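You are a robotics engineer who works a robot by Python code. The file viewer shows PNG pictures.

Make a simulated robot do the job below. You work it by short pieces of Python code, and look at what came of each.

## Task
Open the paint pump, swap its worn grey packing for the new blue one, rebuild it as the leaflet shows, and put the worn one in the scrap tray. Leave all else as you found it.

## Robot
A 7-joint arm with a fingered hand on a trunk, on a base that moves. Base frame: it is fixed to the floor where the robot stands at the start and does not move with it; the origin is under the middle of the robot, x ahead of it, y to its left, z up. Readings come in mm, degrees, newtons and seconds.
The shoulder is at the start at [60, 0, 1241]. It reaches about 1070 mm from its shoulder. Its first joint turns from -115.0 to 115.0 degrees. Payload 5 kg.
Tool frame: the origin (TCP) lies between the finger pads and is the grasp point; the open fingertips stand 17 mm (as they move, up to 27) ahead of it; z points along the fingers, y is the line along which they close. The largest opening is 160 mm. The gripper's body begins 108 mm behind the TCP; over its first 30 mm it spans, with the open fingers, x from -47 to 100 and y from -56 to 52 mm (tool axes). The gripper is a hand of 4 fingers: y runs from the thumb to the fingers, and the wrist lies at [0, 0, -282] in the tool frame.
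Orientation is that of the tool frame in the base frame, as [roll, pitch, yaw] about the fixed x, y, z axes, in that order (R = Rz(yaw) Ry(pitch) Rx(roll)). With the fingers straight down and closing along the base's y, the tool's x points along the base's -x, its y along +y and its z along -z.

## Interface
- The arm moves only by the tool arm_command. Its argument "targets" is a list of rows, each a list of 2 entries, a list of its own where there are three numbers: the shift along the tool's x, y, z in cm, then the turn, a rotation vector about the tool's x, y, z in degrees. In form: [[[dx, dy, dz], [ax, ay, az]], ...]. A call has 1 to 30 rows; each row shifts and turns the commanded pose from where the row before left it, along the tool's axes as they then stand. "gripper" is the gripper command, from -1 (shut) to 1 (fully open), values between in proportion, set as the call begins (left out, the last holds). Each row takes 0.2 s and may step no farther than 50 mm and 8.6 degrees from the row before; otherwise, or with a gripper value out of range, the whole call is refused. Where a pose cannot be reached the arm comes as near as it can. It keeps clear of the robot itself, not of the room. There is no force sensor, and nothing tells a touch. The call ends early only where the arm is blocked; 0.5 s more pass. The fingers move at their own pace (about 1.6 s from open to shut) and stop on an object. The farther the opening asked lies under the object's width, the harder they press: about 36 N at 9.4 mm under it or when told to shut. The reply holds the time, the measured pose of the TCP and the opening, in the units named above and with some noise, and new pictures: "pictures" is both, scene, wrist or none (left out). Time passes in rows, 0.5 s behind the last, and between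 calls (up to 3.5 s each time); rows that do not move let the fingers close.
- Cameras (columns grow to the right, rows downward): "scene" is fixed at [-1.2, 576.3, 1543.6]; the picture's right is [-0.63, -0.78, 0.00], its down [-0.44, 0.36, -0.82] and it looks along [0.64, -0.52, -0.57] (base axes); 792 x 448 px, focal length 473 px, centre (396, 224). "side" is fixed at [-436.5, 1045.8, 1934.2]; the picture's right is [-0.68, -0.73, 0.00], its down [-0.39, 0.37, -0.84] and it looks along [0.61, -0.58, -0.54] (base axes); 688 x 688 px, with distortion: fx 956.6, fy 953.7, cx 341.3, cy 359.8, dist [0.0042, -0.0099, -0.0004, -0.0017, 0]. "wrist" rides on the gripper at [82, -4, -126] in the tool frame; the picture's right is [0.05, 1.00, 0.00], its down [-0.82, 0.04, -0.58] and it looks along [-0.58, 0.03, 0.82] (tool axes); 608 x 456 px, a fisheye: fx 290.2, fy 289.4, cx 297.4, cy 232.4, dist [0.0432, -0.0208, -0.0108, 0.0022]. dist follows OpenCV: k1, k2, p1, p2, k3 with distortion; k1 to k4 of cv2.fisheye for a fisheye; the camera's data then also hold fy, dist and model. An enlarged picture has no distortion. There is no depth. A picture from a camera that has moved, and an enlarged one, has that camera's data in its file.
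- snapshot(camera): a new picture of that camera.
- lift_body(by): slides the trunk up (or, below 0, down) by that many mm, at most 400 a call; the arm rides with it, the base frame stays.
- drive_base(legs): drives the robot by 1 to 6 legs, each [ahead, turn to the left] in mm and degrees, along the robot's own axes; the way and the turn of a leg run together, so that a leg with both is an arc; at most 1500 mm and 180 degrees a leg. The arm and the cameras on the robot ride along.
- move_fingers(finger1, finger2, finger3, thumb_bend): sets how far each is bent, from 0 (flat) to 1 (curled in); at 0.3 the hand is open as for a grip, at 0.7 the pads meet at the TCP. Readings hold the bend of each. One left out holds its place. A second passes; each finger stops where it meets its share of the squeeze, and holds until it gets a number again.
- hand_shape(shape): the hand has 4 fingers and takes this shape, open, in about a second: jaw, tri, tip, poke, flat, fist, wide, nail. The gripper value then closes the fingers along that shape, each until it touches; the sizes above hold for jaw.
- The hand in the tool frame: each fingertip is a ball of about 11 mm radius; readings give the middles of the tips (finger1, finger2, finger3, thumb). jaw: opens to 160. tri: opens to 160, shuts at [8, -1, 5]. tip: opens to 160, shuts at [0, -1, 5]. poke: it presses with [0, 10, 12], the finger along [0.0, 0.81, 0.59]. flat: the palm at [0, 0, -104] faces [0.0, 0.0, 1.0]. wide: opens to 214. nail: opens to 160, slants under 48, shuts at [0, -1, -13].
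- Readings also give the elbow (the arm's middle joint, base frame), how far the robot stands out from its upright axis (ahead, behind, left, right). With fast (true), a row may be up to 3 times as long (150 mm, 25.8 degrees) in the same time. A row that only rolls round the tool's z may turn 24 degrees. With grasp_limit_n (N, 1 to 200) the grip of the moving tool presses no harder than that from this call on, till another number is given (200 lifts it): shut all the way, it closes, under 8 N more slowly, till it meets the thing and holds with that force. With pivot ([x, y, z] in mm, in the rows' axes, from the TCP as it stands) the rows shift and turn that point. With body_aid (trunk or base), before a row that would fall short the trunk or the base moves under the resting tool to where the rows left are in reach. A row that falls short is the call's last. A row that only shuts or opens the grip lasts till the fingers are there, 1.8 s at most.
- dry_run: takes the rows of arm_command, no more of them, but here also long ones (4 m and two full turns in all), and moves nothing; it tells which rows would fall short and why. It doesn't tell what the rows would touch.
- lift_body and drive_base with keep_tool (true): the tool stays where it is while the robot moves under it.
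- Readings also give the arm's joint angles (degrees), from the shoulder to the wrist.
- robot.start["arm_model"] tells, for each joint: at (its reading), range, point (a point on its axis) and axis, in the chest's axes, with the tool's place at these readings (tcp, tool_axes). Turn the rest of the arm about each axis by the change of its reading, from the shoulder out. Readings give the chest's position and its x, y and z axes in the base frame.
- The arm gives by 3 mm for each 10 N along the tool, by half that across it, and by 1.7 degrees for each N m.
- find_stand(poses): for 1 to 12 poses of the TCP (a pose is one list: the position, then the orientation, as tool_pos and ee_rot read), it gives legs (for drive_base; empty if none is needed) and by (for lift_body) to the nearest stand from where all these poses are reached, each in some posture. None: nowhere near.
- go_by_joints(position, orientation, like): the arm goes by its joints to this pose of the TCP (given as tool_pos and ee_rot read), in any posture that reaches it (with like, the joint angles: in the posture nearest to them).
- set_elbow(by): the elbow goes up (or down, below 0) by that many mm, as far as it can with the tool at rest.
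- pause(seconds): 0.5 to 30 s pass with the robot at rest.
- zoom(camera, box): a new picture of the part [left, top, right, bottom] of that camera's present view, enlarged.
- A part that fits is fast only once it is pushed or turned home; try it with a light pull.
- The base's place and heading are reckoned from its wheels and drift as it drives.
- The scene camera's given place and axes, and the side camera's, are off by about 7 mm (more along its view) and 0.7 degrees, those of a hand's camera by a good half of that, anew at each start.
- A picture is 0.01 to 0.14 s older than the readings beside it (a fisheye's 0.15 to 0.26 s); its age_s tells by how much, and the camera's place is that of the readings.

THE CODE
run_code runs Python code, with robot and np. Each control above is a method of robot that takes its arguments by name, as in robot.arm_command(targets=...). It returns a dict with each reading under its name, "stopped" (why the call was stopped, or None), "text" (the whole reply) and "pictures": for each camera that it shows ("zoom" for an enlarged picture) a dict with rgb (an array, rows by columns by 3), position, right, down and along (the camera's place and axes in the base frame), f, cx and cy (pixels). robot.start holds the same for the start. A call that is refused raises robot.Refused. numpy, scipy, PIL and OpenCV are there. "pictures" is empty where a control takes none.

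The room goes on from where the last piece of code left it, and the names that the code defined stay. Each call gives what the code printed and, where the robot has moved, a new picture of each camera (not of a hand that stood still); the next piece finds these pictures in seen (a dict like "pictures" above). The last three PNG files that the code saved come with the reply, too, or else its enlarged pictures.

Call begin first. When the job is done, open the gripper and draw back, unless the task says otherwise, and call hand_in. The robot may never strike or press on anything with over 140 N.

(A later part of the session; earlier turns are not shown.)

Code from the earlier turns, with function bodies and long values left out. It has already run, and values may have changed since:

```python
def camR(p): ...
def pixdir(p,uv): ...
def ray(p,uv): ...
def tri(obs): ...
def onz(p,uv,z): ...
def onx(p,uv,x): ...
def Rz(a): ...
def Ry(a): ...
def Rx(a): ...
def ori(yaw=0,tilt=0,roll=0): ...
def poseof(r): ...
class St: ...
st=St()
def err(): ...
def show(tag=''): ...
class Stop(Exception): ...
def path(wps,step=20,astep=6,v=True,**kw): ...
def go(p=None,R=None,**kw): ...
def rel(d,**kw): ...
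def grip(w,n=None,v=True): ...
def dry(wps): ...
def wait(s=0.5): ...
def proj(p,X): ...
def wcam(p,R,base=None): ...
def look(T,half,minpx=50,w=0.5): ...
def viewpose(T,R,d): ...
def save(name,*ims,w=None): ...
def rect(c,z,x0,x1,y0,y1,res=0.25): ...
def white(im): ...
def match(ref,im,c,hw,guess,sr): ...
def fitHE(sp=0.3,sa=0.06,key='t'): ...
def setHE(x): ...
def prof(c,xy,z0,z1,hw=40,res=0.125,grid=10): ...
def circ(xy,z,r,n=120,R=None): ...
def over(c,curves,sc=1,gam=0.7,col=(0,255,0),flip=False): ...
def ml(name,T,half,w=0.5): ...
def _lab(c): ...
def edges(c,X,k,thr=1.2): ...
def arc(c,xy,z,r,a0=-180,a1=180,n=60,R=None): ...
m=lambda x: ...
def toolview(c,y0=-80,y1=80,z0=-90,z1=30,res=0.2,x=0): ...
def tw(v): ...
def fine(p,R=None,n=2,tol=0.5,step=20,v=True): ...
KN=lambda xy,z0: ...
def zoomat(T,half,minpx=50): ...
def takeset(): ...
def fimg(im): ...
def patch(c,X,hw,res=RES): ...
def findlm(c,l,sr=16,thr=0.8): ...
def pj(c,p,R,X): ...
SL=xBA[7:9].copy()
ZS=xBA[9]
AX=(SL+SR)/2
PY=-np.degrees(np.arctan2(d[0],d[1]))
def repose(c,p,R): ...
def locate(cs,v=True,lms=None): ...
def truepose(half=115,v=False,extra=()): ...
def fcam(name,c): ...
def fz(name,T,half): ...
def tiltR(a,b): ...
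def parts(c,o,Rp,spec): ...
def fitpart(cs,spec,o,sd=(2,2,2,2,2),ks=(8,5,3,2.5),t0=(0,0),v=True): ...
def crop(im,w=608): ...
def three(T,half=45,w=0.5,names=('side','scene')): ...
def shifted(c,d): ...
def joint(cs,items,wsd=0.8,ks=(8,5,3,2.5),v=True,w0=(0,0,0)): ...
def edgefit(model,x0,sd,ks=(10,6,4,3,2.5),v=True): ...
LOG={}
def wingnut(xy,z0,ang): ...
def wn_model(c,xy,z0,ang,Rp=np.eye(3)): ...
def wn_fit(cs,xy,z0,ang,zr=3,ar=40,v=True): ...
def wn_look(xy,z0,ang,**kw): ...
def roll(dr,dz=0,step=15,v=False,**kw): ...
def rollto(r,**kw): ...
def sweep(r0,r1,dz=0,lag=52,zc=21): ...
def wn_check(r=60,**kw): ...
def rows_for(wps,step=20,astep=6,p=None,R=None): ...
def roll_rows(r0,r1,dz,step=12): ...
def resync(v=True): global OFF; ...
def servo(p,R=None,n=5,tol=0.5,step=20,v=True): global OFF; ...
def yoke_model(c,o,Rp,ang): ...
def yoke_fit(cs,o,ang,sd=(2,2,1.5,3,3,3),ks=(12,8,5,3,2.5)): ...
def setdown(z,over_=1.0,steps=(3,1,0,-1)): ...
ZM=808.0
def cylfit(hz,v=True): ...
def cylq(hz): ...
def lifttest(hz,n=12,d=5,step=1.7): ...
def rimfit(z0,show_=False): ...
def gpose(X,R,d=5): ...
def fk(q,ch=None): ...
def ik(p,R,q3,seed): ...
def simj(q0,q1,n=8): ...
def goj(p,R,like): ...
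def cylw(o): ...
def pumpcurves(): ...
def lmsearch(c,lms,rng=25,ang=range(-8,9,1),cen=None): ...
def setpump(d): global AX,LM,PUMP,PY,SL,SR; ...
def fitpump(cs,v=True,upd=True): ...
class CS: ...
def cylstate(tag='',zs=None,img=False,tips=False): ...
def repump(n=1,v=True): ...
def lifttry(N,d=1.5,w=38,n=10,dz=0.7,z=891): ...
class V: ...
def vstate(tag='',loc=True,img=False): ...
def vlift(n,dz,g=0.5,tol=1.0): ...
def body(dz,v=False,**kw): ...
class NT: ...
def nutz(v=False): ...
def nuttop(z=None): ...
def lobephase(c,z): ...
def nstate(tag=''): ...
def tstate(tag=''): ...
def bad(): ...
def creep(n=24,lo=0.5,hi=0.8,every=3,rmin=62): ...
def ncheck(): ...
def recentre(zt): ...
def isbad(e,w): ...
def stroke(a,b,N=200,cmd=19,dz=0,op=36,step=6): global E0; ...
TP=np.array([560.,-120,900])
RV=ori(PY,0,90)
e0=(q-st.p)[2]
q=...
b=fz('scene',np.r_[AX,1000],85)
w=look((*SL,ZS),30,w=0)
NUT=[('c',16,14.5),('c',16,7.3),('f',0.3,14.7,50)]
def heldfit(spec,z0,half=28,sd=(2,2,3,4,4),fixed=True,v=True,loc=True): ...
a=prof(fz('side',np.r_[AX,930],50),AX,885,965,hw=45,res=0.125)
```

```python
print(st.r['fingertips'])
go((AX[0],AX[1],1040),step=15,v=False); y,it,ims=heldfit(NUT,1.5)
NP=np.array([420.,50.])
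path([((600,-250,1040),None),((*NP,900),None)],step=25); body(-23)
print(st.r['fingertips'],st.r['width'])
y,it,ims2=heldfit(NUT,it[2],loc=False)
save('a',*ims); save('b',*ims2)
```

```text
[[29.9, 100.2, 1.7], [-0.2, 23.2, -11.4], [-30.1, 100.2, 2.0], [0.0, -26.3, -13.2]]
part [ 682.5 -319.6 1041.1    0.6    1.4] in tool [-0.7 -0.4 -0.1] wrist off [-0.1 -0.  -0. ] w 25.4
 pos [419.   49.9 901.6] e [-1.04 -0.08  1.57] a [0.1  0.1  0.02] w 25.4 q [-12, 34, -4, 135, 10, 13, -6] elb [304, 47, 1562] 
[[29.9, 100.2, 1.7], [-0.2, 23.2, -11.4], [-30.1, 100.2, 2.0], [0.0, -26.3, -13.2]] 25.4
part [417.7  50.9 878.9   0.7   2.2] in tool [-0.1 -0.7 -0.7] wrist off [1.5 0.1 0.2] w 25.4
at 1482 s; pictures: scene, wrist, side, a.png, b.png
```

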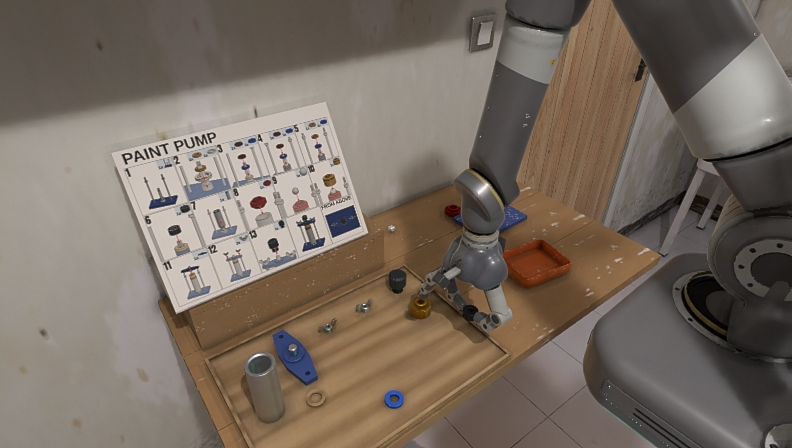

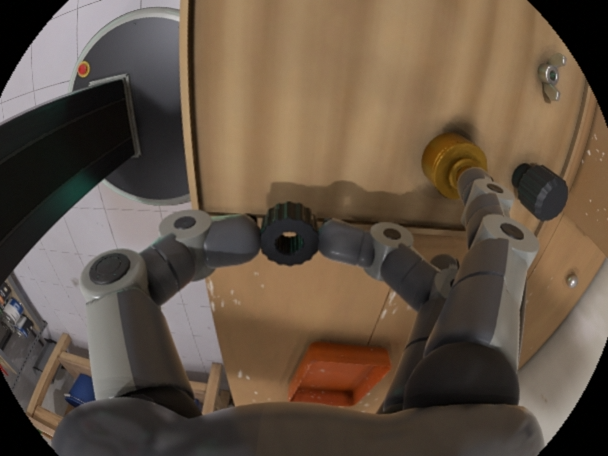

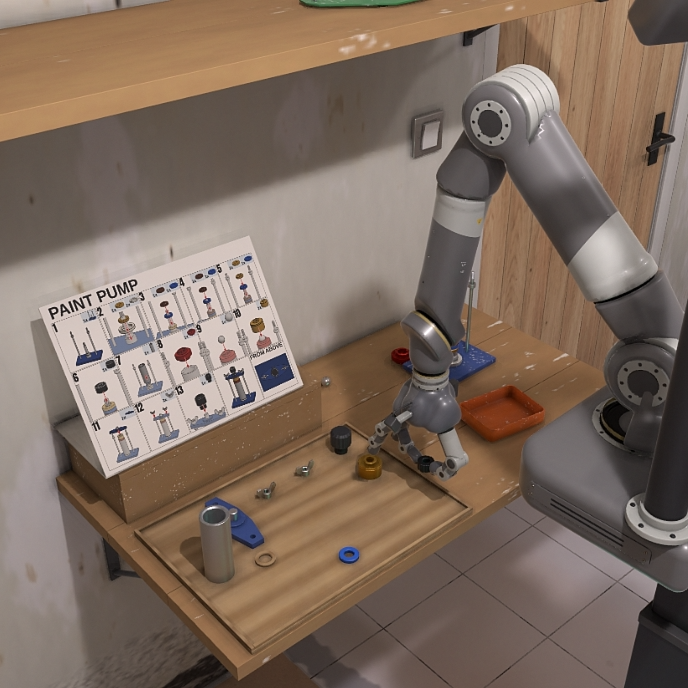

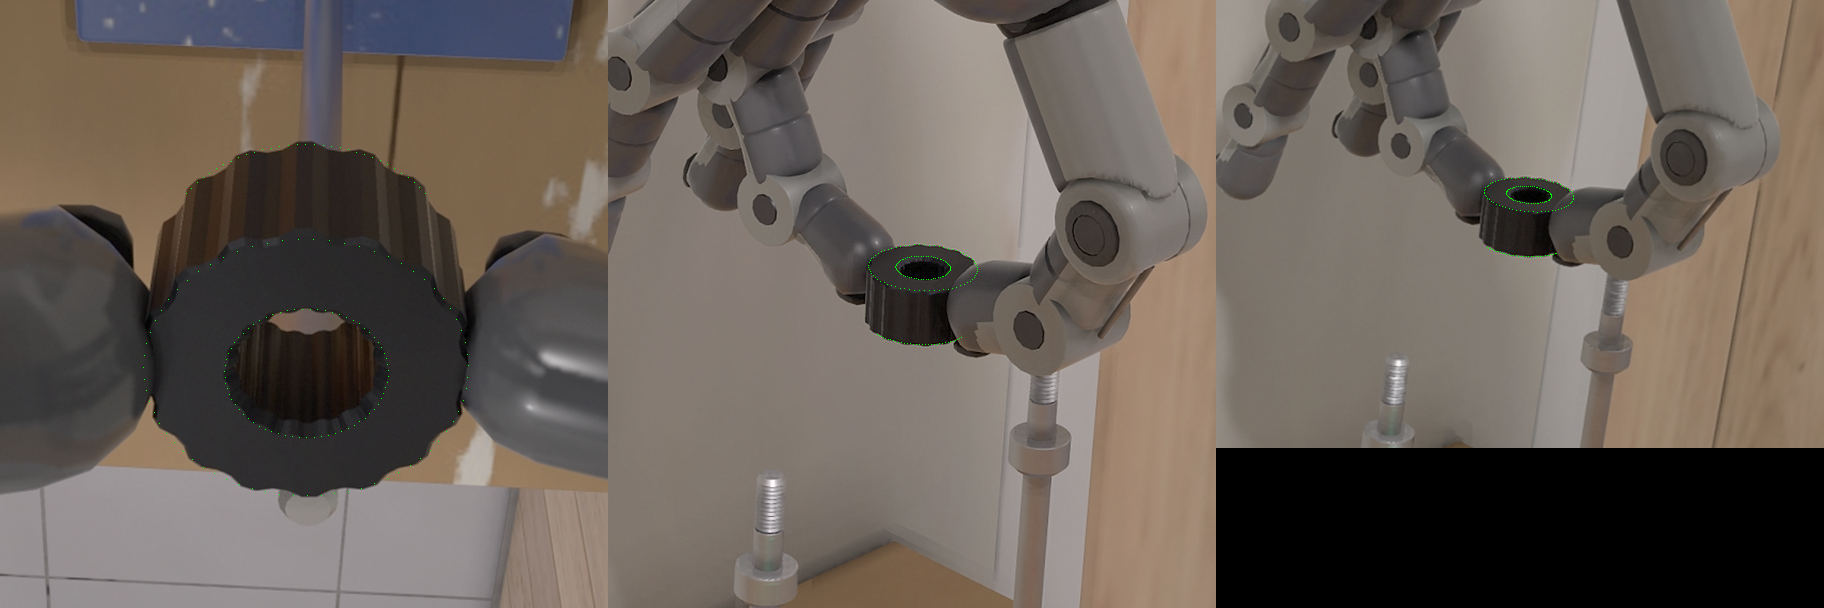

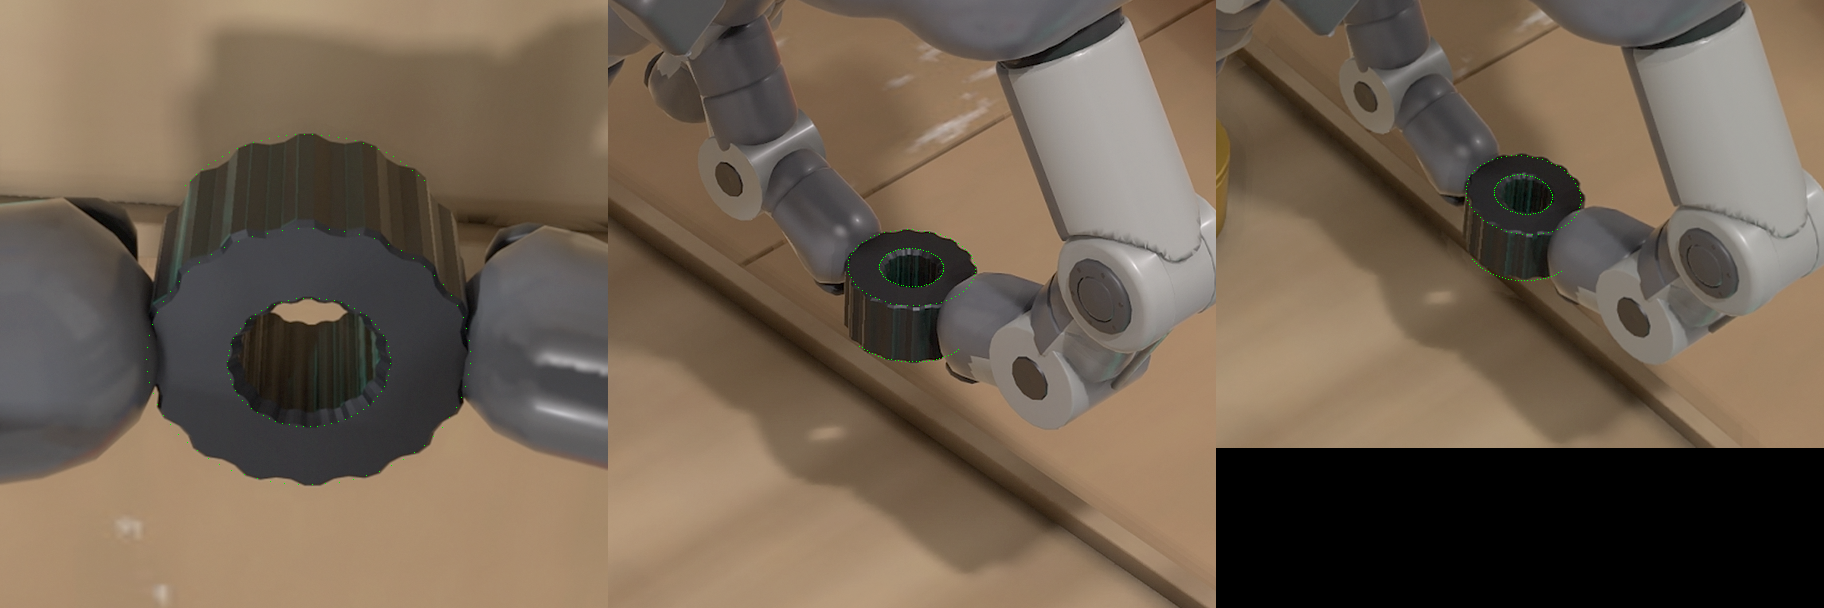

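```python
NP=np.array([455.,140.])
go((*NP,877),step=15,v=False); go((*NP,827),step=10)
print(st.r['bend'],st.r['fingertips'])
st.r=robot.move_fingers(finger1=0.1,finger3=0.1); print(st.r['bend'],st.r['fingertips'],st.r['width'],st.r['shape'])
y,it,ims=heldfit(NUT,0,loc=False)
save('a',*ims)
```

```text
pos [452.3 139.9 828.6] e [-2.68 -0.14  1.57] a [0.2  0.2  0.02] w 26.3 q [-24, 45, -5, 124, 14, 14, 1] elb [334, 118, 1488] 
[0.23, 0.69, 0.22, 0.53] [[29.9, 100.2, 1.7], [0.2, 23.1, -11.7], [-30.1, 100.2, 2.0], [0.0, -26.3, -13.2]]
[0.15, 0.69, 0.14, 0.53] [[29.9, 109.3, -3.0], [0.2, 23.1, -11.7], [-29.7, 109.8, -3.8], [0.0, -26.3, -13.2]] 123.6 fingers
part [453.  139.8 829.2   0.6   1.2] in tool [-0.7 -0.6 -0.4] wrist off [1.3 0.4 0.2] w 124.9
at 1487 s; pictures: scene, wrist, side, a.png
```

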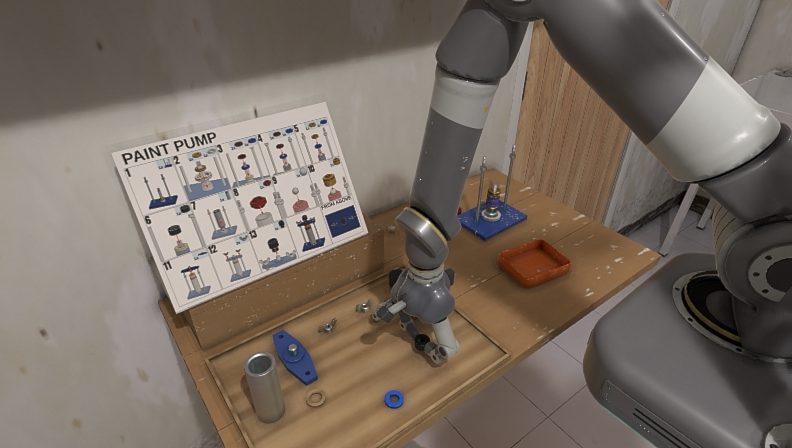

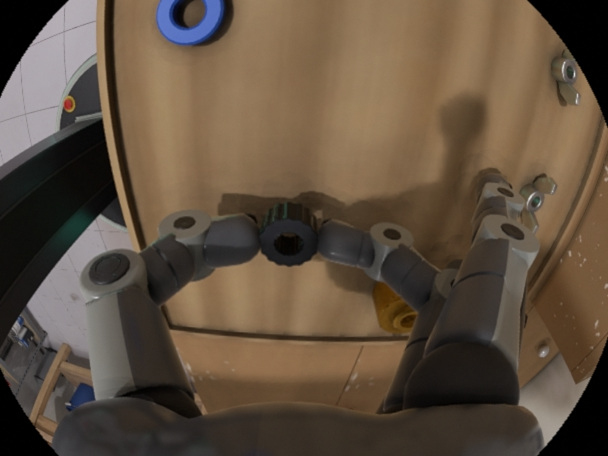

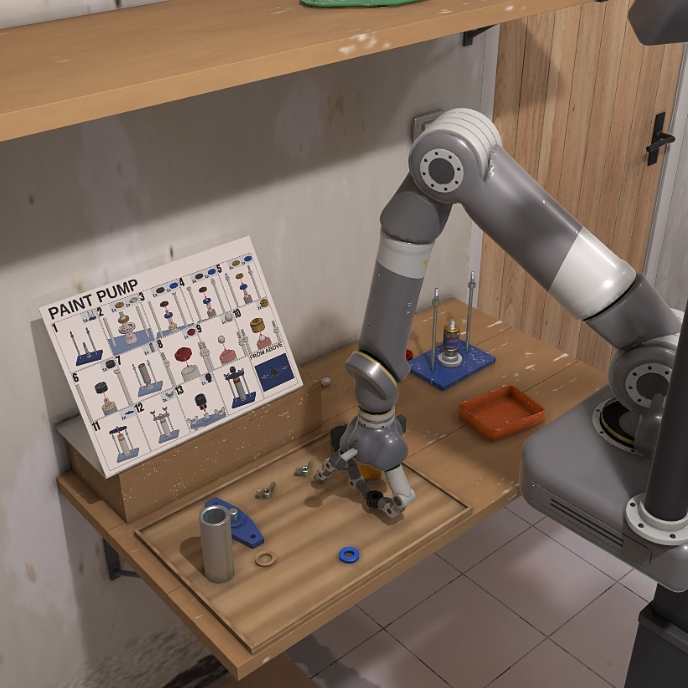

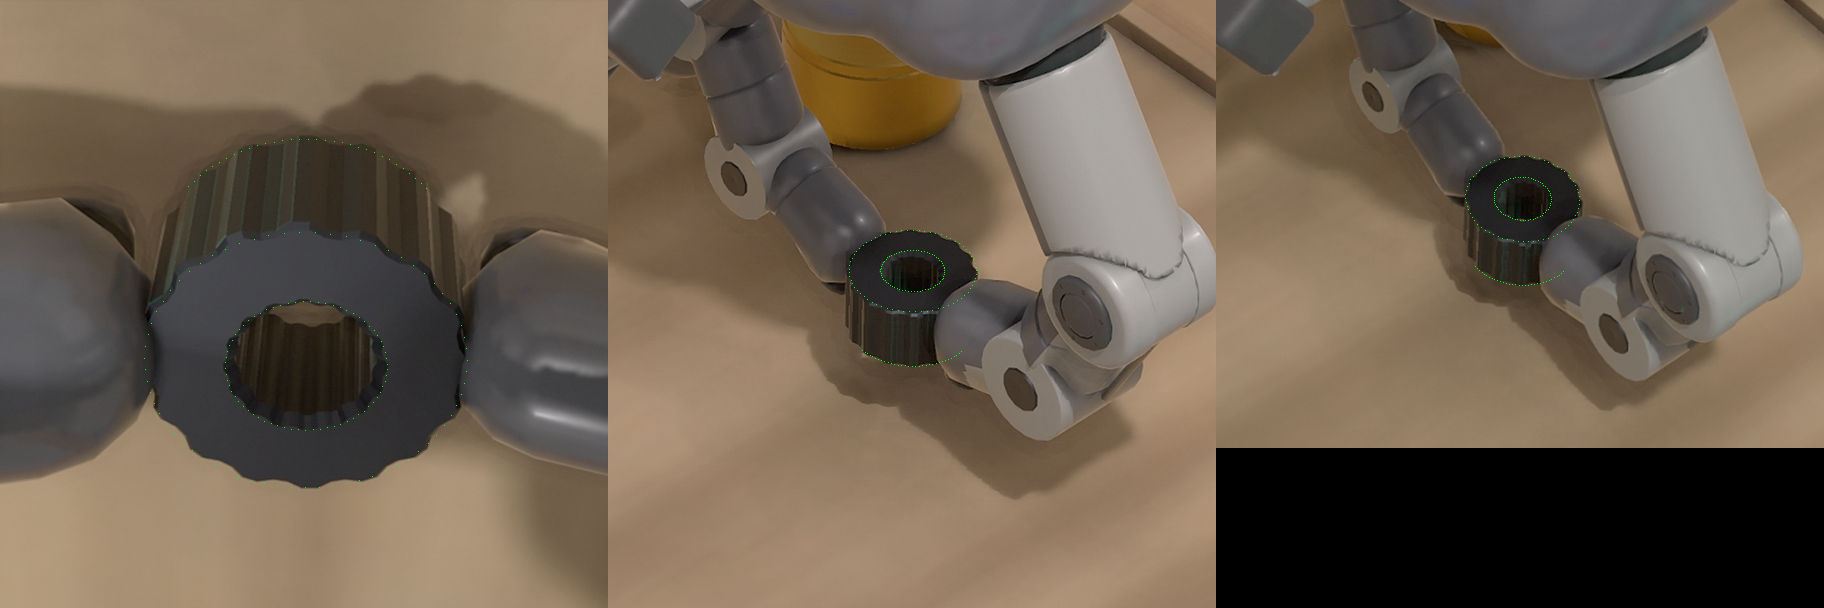

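```python
st.r=robot.move_fingers(finger1=0.0,finger3=0.0); wait(0.7); print(st.r['bend'],st.r['fingertips'])
go((*NP,812),step=5,v=False)
y,it,ims=heldfit(NUT,0,loc=False)
dz=y[2]-(ZM+0.8); print('down',dz)
rel((0,0,-dz),step=2); 
y,it,ims=heldfit(NUT,0,loc=False)
grip(42); print(st.r['shape'],st.r['fingertips']); wait(0.5)
LOG['nut']=(st.p.copy(),st.R.copy())
rel((0,0,40),step=8)
cs=[look(np.r_[NP,ZM+8],28),fz('side',np.r_[NP,ZM+8],36),fz('scene',np.r_[NP,ZM+8],36)]
w0,ys,ims2=joint(cs,[(NUT,np.r_[y[:2],ZM],(3,3,1,1,1))],wsd=1,ks=(16,10,6,4,3)); LOG['nutx']=ys[0]; print(ys)
save('a',*ims); save('b',*ims2)
```

```text
[0.11, 0.69, 0.1, 0.53] [[30.1, 113.1, -4.8], [0.2, 23.1, -11.7], [-30.0, 115.7, -6.4], [0.0, -26.3, -13.2]]
part [452.5 140.8 815.2   0.1   0.9] in tool [-0.9 -0.7 -0.1] wrist off [ 0.9  0.9 -0.7] w 128.0
down 6.448829901755175
 pos [452.7 139.3 807.3] e [-2.28 -0.74  1.67] a [ 0.2  -0.1   0.12] w 134.4 q [-23, 48, -4, 123, 15, 11, 1] elb [349, 121, 1470] 
part [453.  140.  807.5   1.1   1. ] in tool [-0.2 -0.5 -1. ] wrist off [ 0.9  0.9 -0.7] w 134.8
grip 42 -> 40.8 [[0.3, 30.7, -12.4], [-0.2, -33.8, -13.9]] [-2.38 -0.74  1.37]
nail [[30.0, 122.7, -15.3], [0.3, 30.7, -12.4], [-29.8, 122.3, -11.7], [-0.2, -33.8, -13.9]]
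 pos [454.3 140.4 847.5] e [-0.68  0.36  1.87] a [0.1  0.1  0.02] w 41.1 q [-25, 42, -6, 125, 13, 16, 1] elb [324, 115, 1501] 
fit [  0.24   0.26  -0.35 453.09 140.12 807.75   0.06   0.18] inl 235/519 med 1.06
[[453.09 140.12 807.75   0.06   0.18]]
at 1496 s; pictures: scene, wrist, side, a.png, b.png
```

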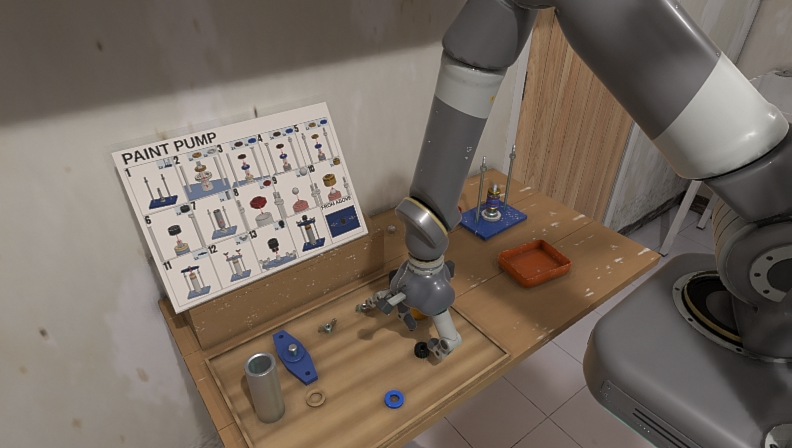

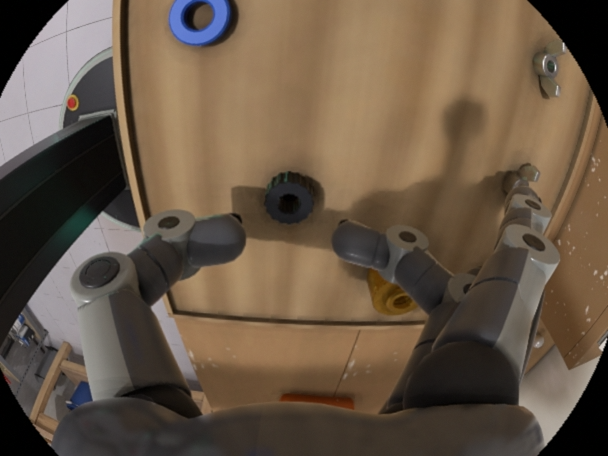

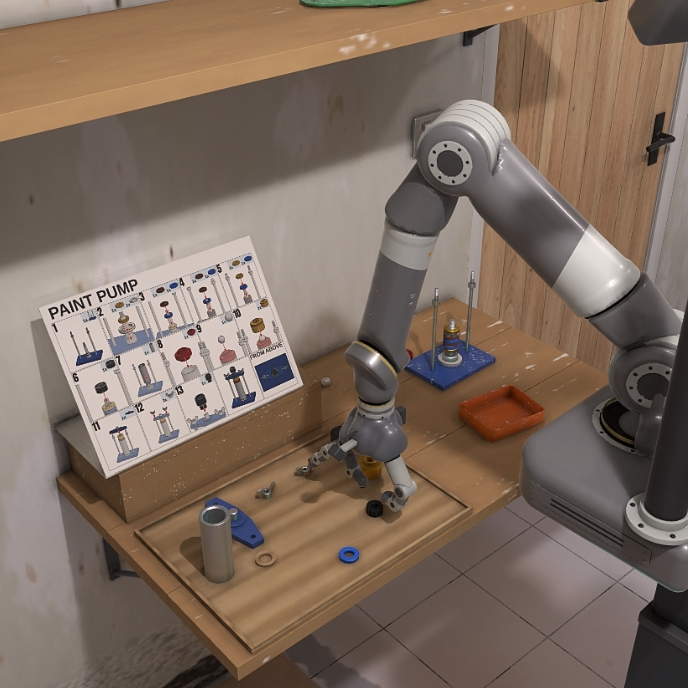

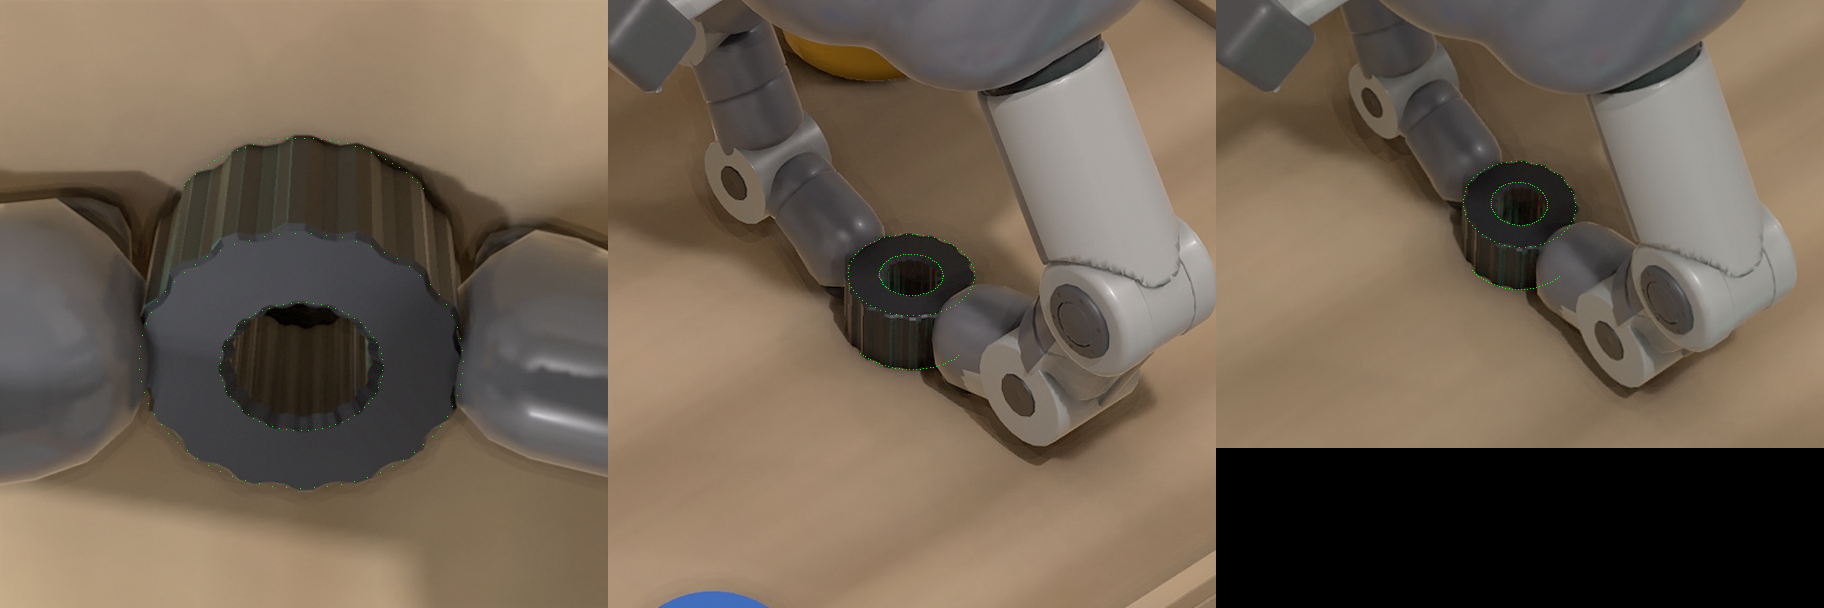

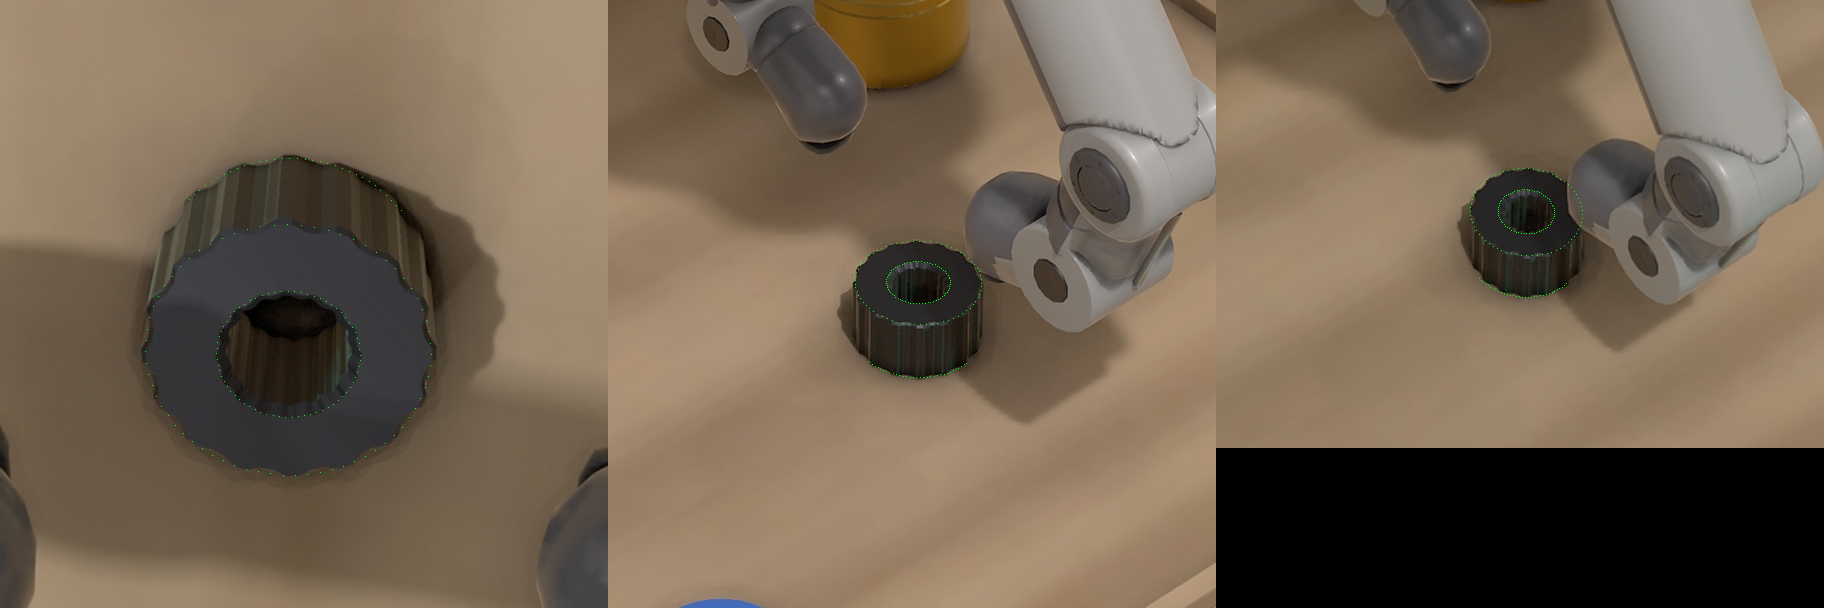

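```python
def descend(z,step=2,lim=2.0,v=True):
    q,Q,cs=truepose(); e0=q-st.p
    while q[2]>z+0.6:
        d=np.clip(-(q[:2]-AX)*0.5,-0.5,0.5)*(np.abs(q[:2]-AX)>0.45)
        rel((d[0],d[1],-min(step,q[2]-z)),v=False); q,Q,cs=truepose(); e=q-st.p-e0
        if v: print('down',np.round(q-[*AX,0],1),np.round(e,1),np.round(err()[1],2))
        if e[2]>lim or np.hypot(*e[:2])>2.5: print('TOUCH?'); return False
    return True
grip(46)
path([((*NP,900),None),((600,-250,1050),None),((*AX,1050),None)],step=25,v=False)
rollto(80); servo((*AX,960),None,step=12); servo((*AX,900),None,step=8)
ok=descend(888.5)
a=fz('side',np.r_[AX,1000],85); b=prof(fz('side',np.r_[AX,900],50),AX,865,935,hw=45,res=0.125)
save('a',a,b)
```

```text
grip 46 -> 47.3 [[0.6, 33.1, -12.1], [-0.2, -36.4, -14.2]] [-0.78  0.46  1.77]
servo err [-0.29 -0.25  0.36] OFF [-0.46  0.32  1.73] it 3
servo err [ 0.08 -0.33  0.02] OFF [-0.41  0.14  1.76] it 0
down [  0.1  -0.4 898. ] [ 0.1 -0.1 -0.2] [-0.01  0.1   0.02]
down [  0.2  -0.5 896.2] [ 0.2 -0.1  0. ] [-0.01  0.1   0.02]
down [ -0.5   0.  894.8] [-0.5  0.2  0.6] [-0.01  0.1   0.02]
down [ -0.3  -0.  892.5] [-0.6  0.1  0.4] [-0.01  0.1   0.02]
down [ -0.3  -0.1 890.4] [-0.5  0.   0.2] [-0.01  0.1   0.02]
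down [ -0.9   0.5 888.7] [-1.1  0.6  0.4] [-0.01  0.1   0.02]
at 1517 s; pictures: scene, wrist, side, a.png
```

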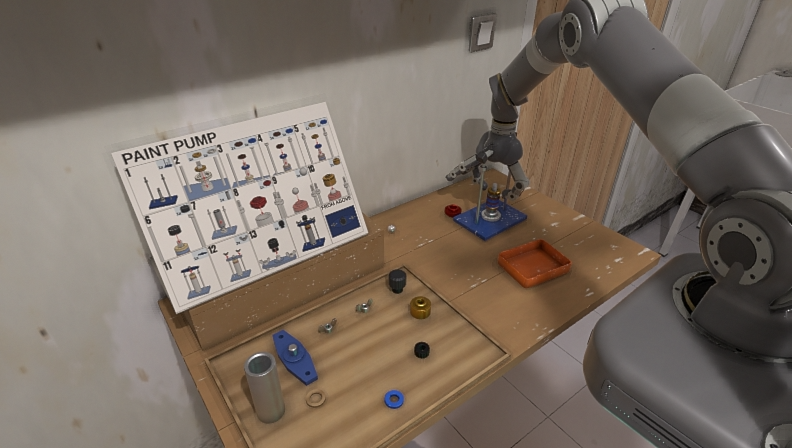

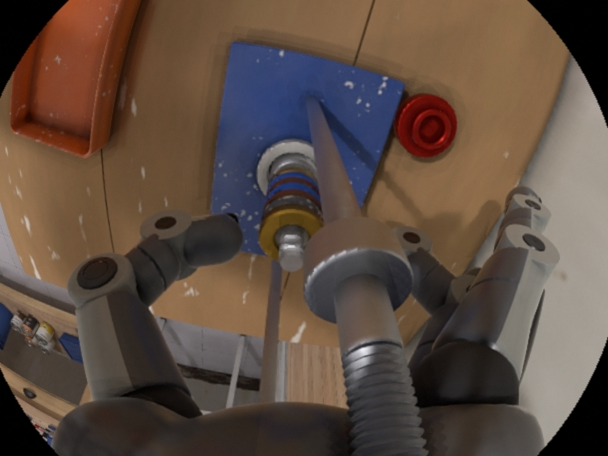

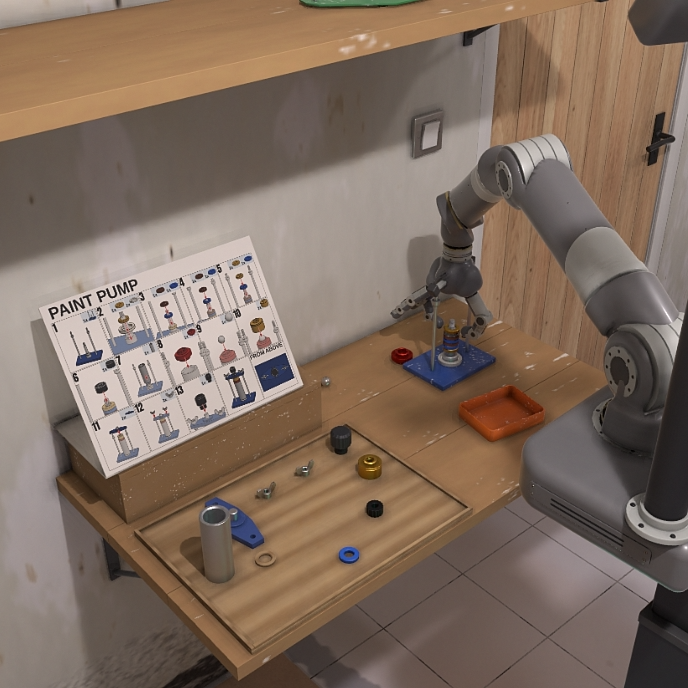

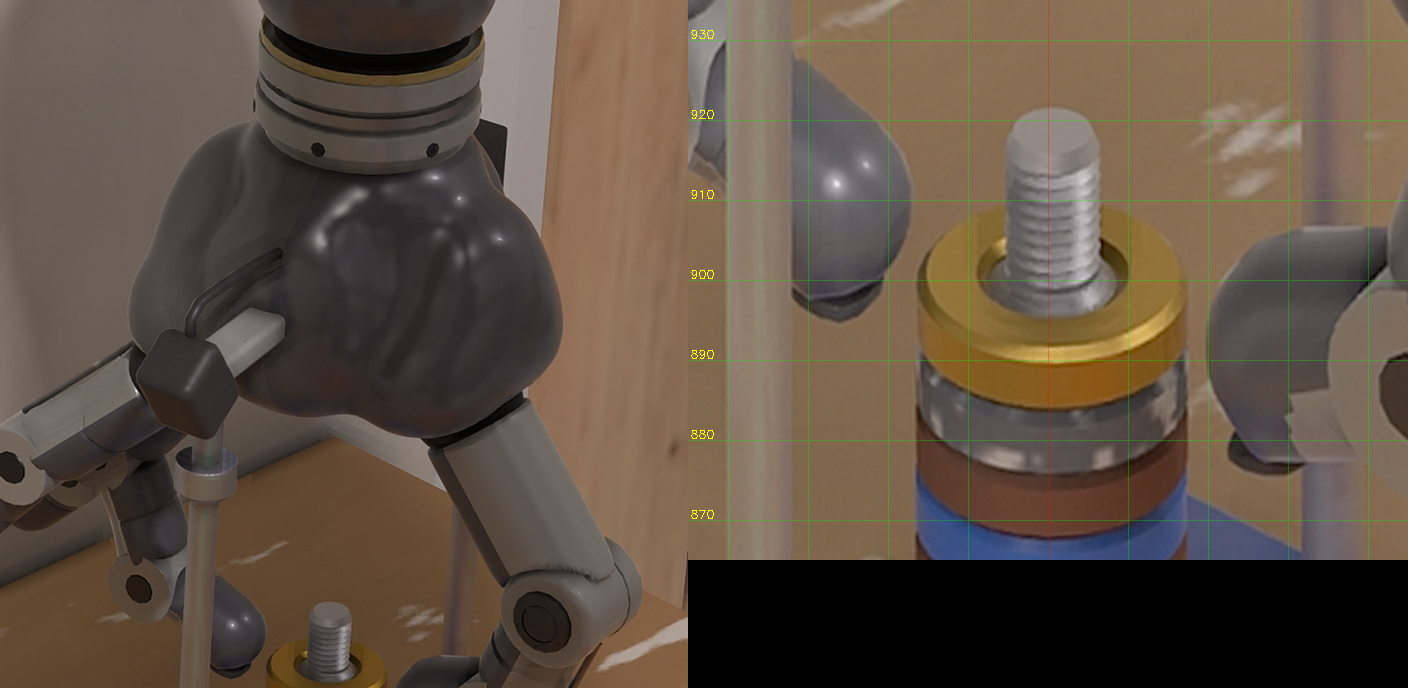

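```python
rel((0.5,-0.3,0),v=False); q,Q,cs=truepose(); print(q-[*AX,0])
grip(39,4,v=False); grip(20,4); wait(0.5); print(st.r['width'],err()[0])
a=prof(fz('side',np.r_[AX,900],50),AX,865,935,hw=40,res=0.125)
body(4); wait(0.5); print(st.r['width'],err()[0])
b=prof(fz('side',np.r_[AX,900],50),AX,865,935,hw=40,res=0.125)
save('a',a,b,look((*AX,900),30))
```

```text
[ -0.34   0.21 888.63]
grip 20 -> 30.5 [[0.6, 24.9, -12.2], [0.5, -28.5, -13.8]] [-1.58  1.09  1.87]
30.0 [-1.58  1.09  1.87]
29.5 [-1.88  1.29  2.47]
at 1523 s; pictures: scene, wrist, side, a.png
```

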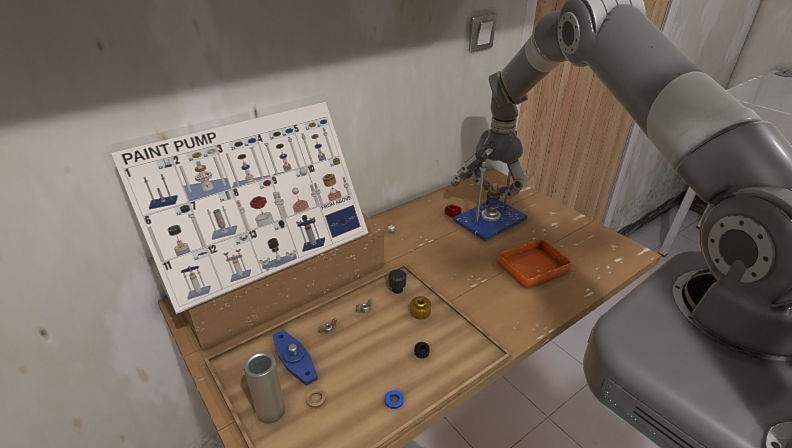

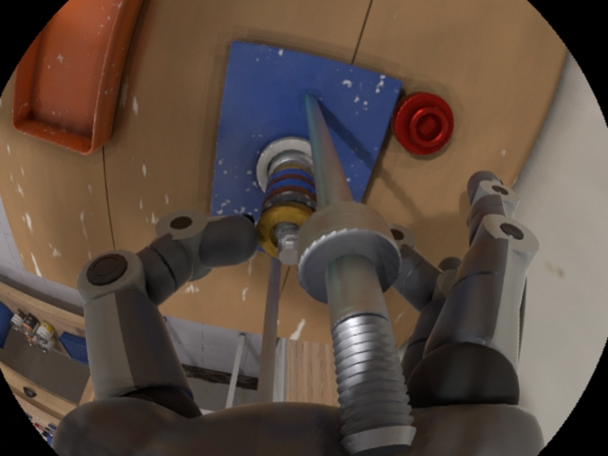

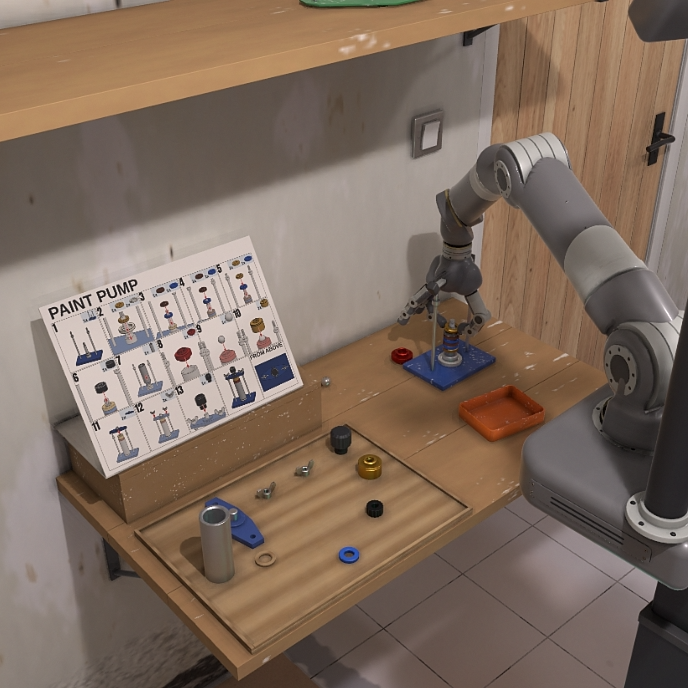

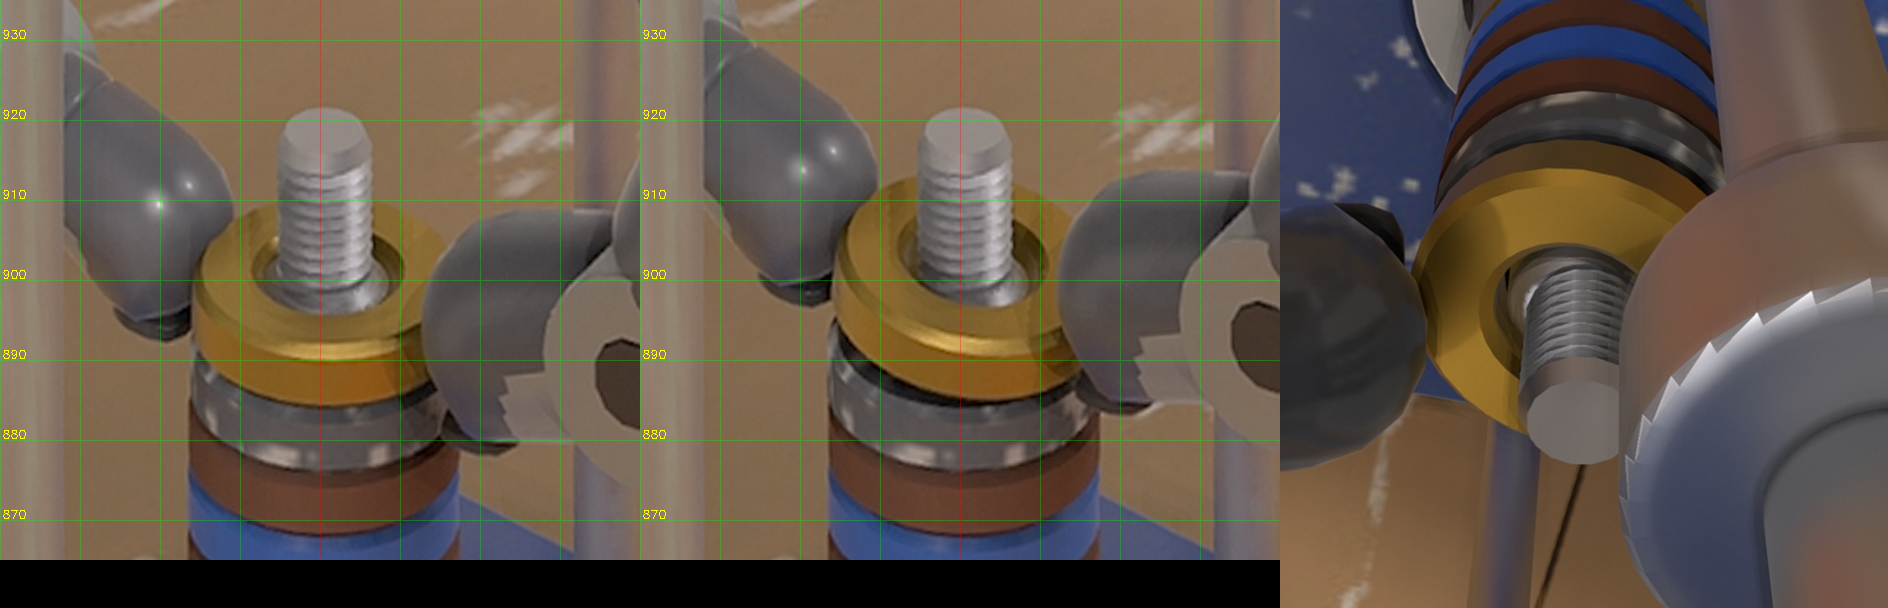

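```python
body(-4); grip(42); ok=descend(885.3,step=1.7)
if ok:
    grip(38,4,v=False); grip(20,4); wait(0.5); print(st.r['width'],err()[0])
    a=prof(fz('side',np.r_[AX,900],50),AX,865,935,hw=40,res=0.125)
    body(5); wait(0.5); print(st.r['width'],err()[0])
    b=prof(fz('side',np.r_[AX,900],50),AX,865,935,hw=40,res=0.125)
    save('a',a,b,look((*AX,900),30))
```

```text
grip 42 -> 40.5 [[0.4, 30.6, -11.8], [-0.2, -34.7, -14.0]] [-2.98 -0.11  0.97]
down [ -0.3   0.2 887.3] [ 0.  -0.   0.5] [ 0.   -0.    0.12]
down [ -0.2   0.2 885.1] [ 0.1 -0.1  0.1] [ 0.   -0.    0.12]
grip 20 -> 31.0 [[0.1, 24.6, -12.1], [-0.1, -28.4, -14.5]] [-1.78  0.29  1.57]
30.5 [-1.98  0.19  1.57]
30.5 [-2.58  0.19  2.47]
at 1532 s; pictures: scene, wrist, side, a.png
```

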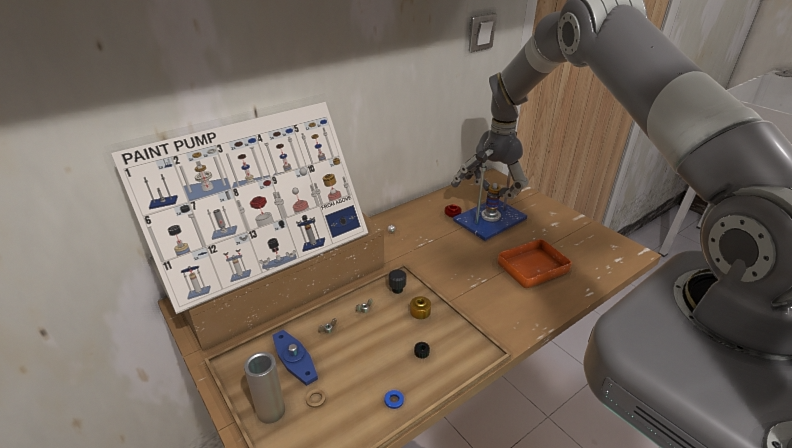

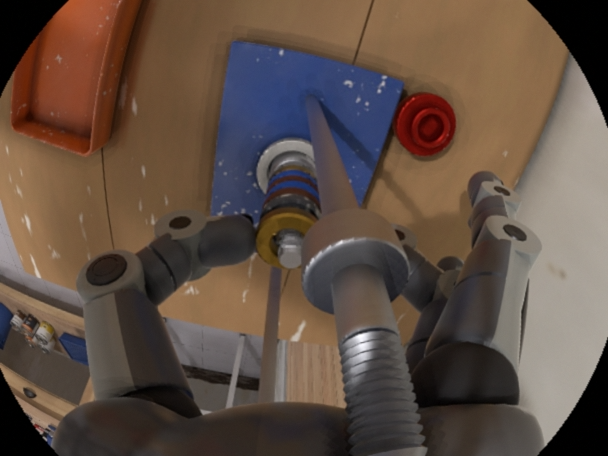

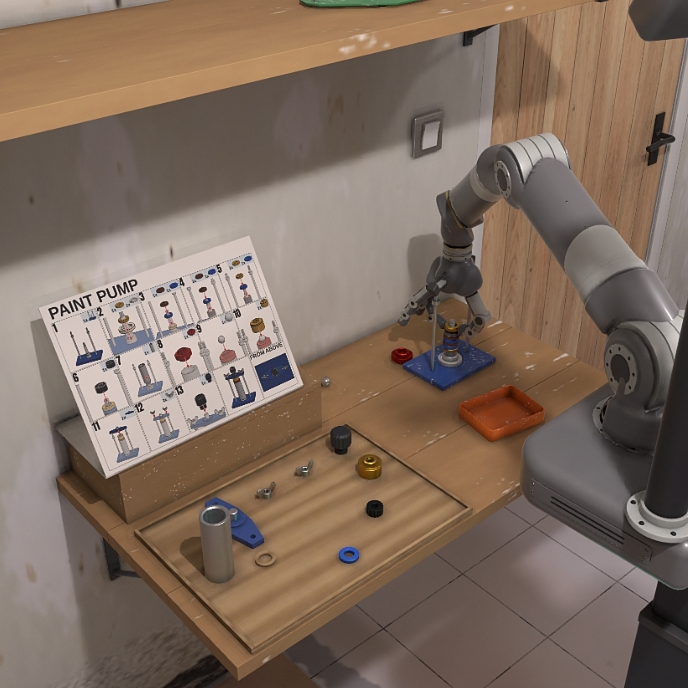

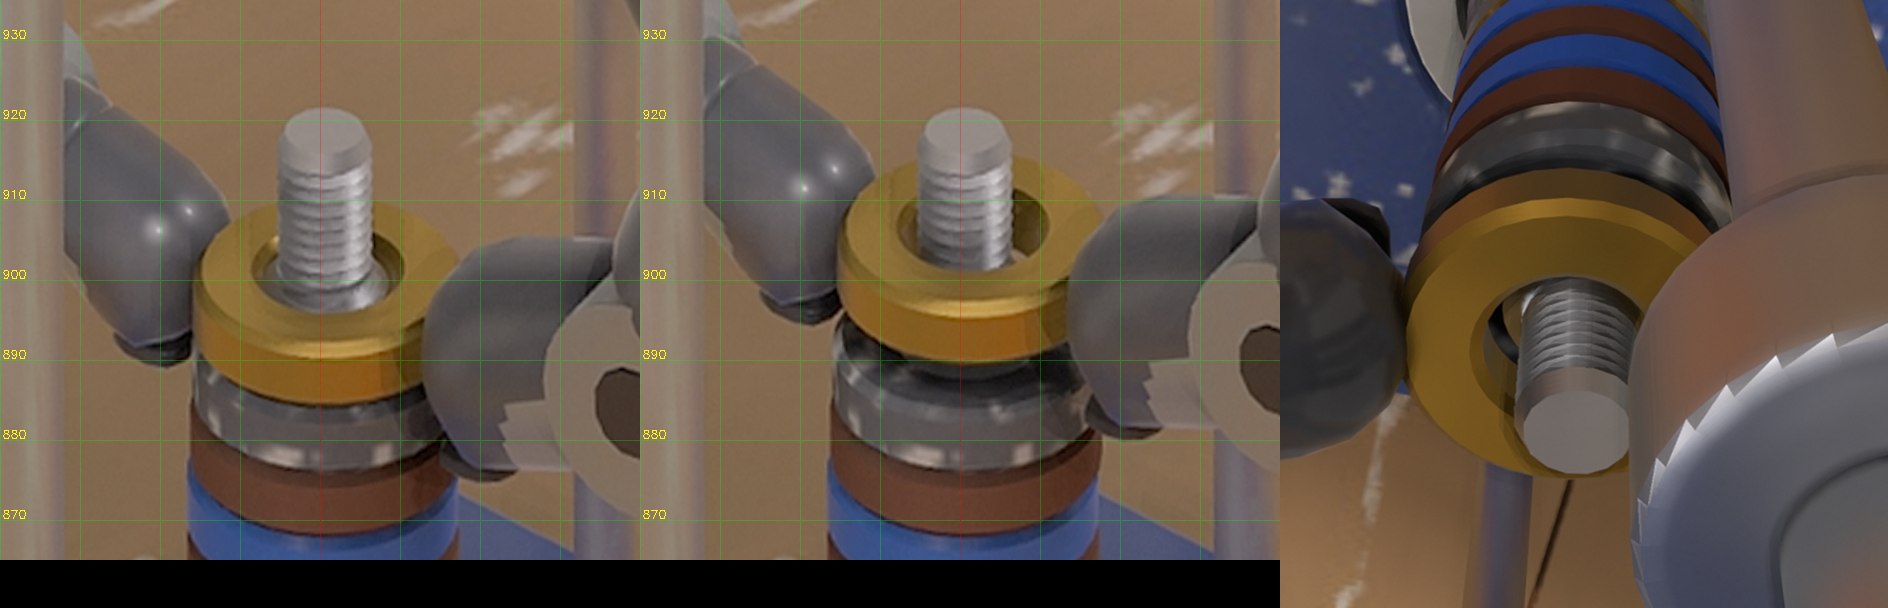

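```python
RING=[('c',8,16.2),('c',8,9.2),('f',0.5,16.9,55)]
body(35); print(st.r['width'])
go((st.p[0],st.p[1],1035),step=12,v=False); rollto(90); y,it,ims=heldfit(RING,-7.5)
st.r=robot.move_fingers(finger1=0.0,finger3=0.0)
NPt=LOG['nutx'][:2]
path([((600,-250,1035),None),((500,60,900),None),((*NPt,880),None)],step=20); body(-40)
print(st.r['fingertips'])
y,it,ims2=heldfit(RING,it[2],loc=False)
save('a',*ims); save('b',*ims2)
```

```text
29.9
part [ 681.7 -320.1 1045.6    0.1    1.2] in tool [-1.1 -1.1 -8.5] wrist off [-0.1 -0.1  0.1] w 29.8
 pos [449.3 139.1 883.9] e [-3.77 -0.97  3.87] a [-0.2   0.1   0.02] w 131.3 q [-26, 43, -7, 125, 17, 16, -2] elb [321, 126, 1537] 
[[29.9, 114.1, -6.3], [0.0, 23.3, -12.3], [-29.8, 105.7, 0.1], [-1.1, -28.9, -13.8]]
part [449.  140.4 851.5   0.1  -0.2] in tool [-0.3 -1.1 -9.3] wrist off [ 1.2  0.  -0. ] w 131.3
at 1545 s; pictures: scene, wrist, side, a.png, b.png
```

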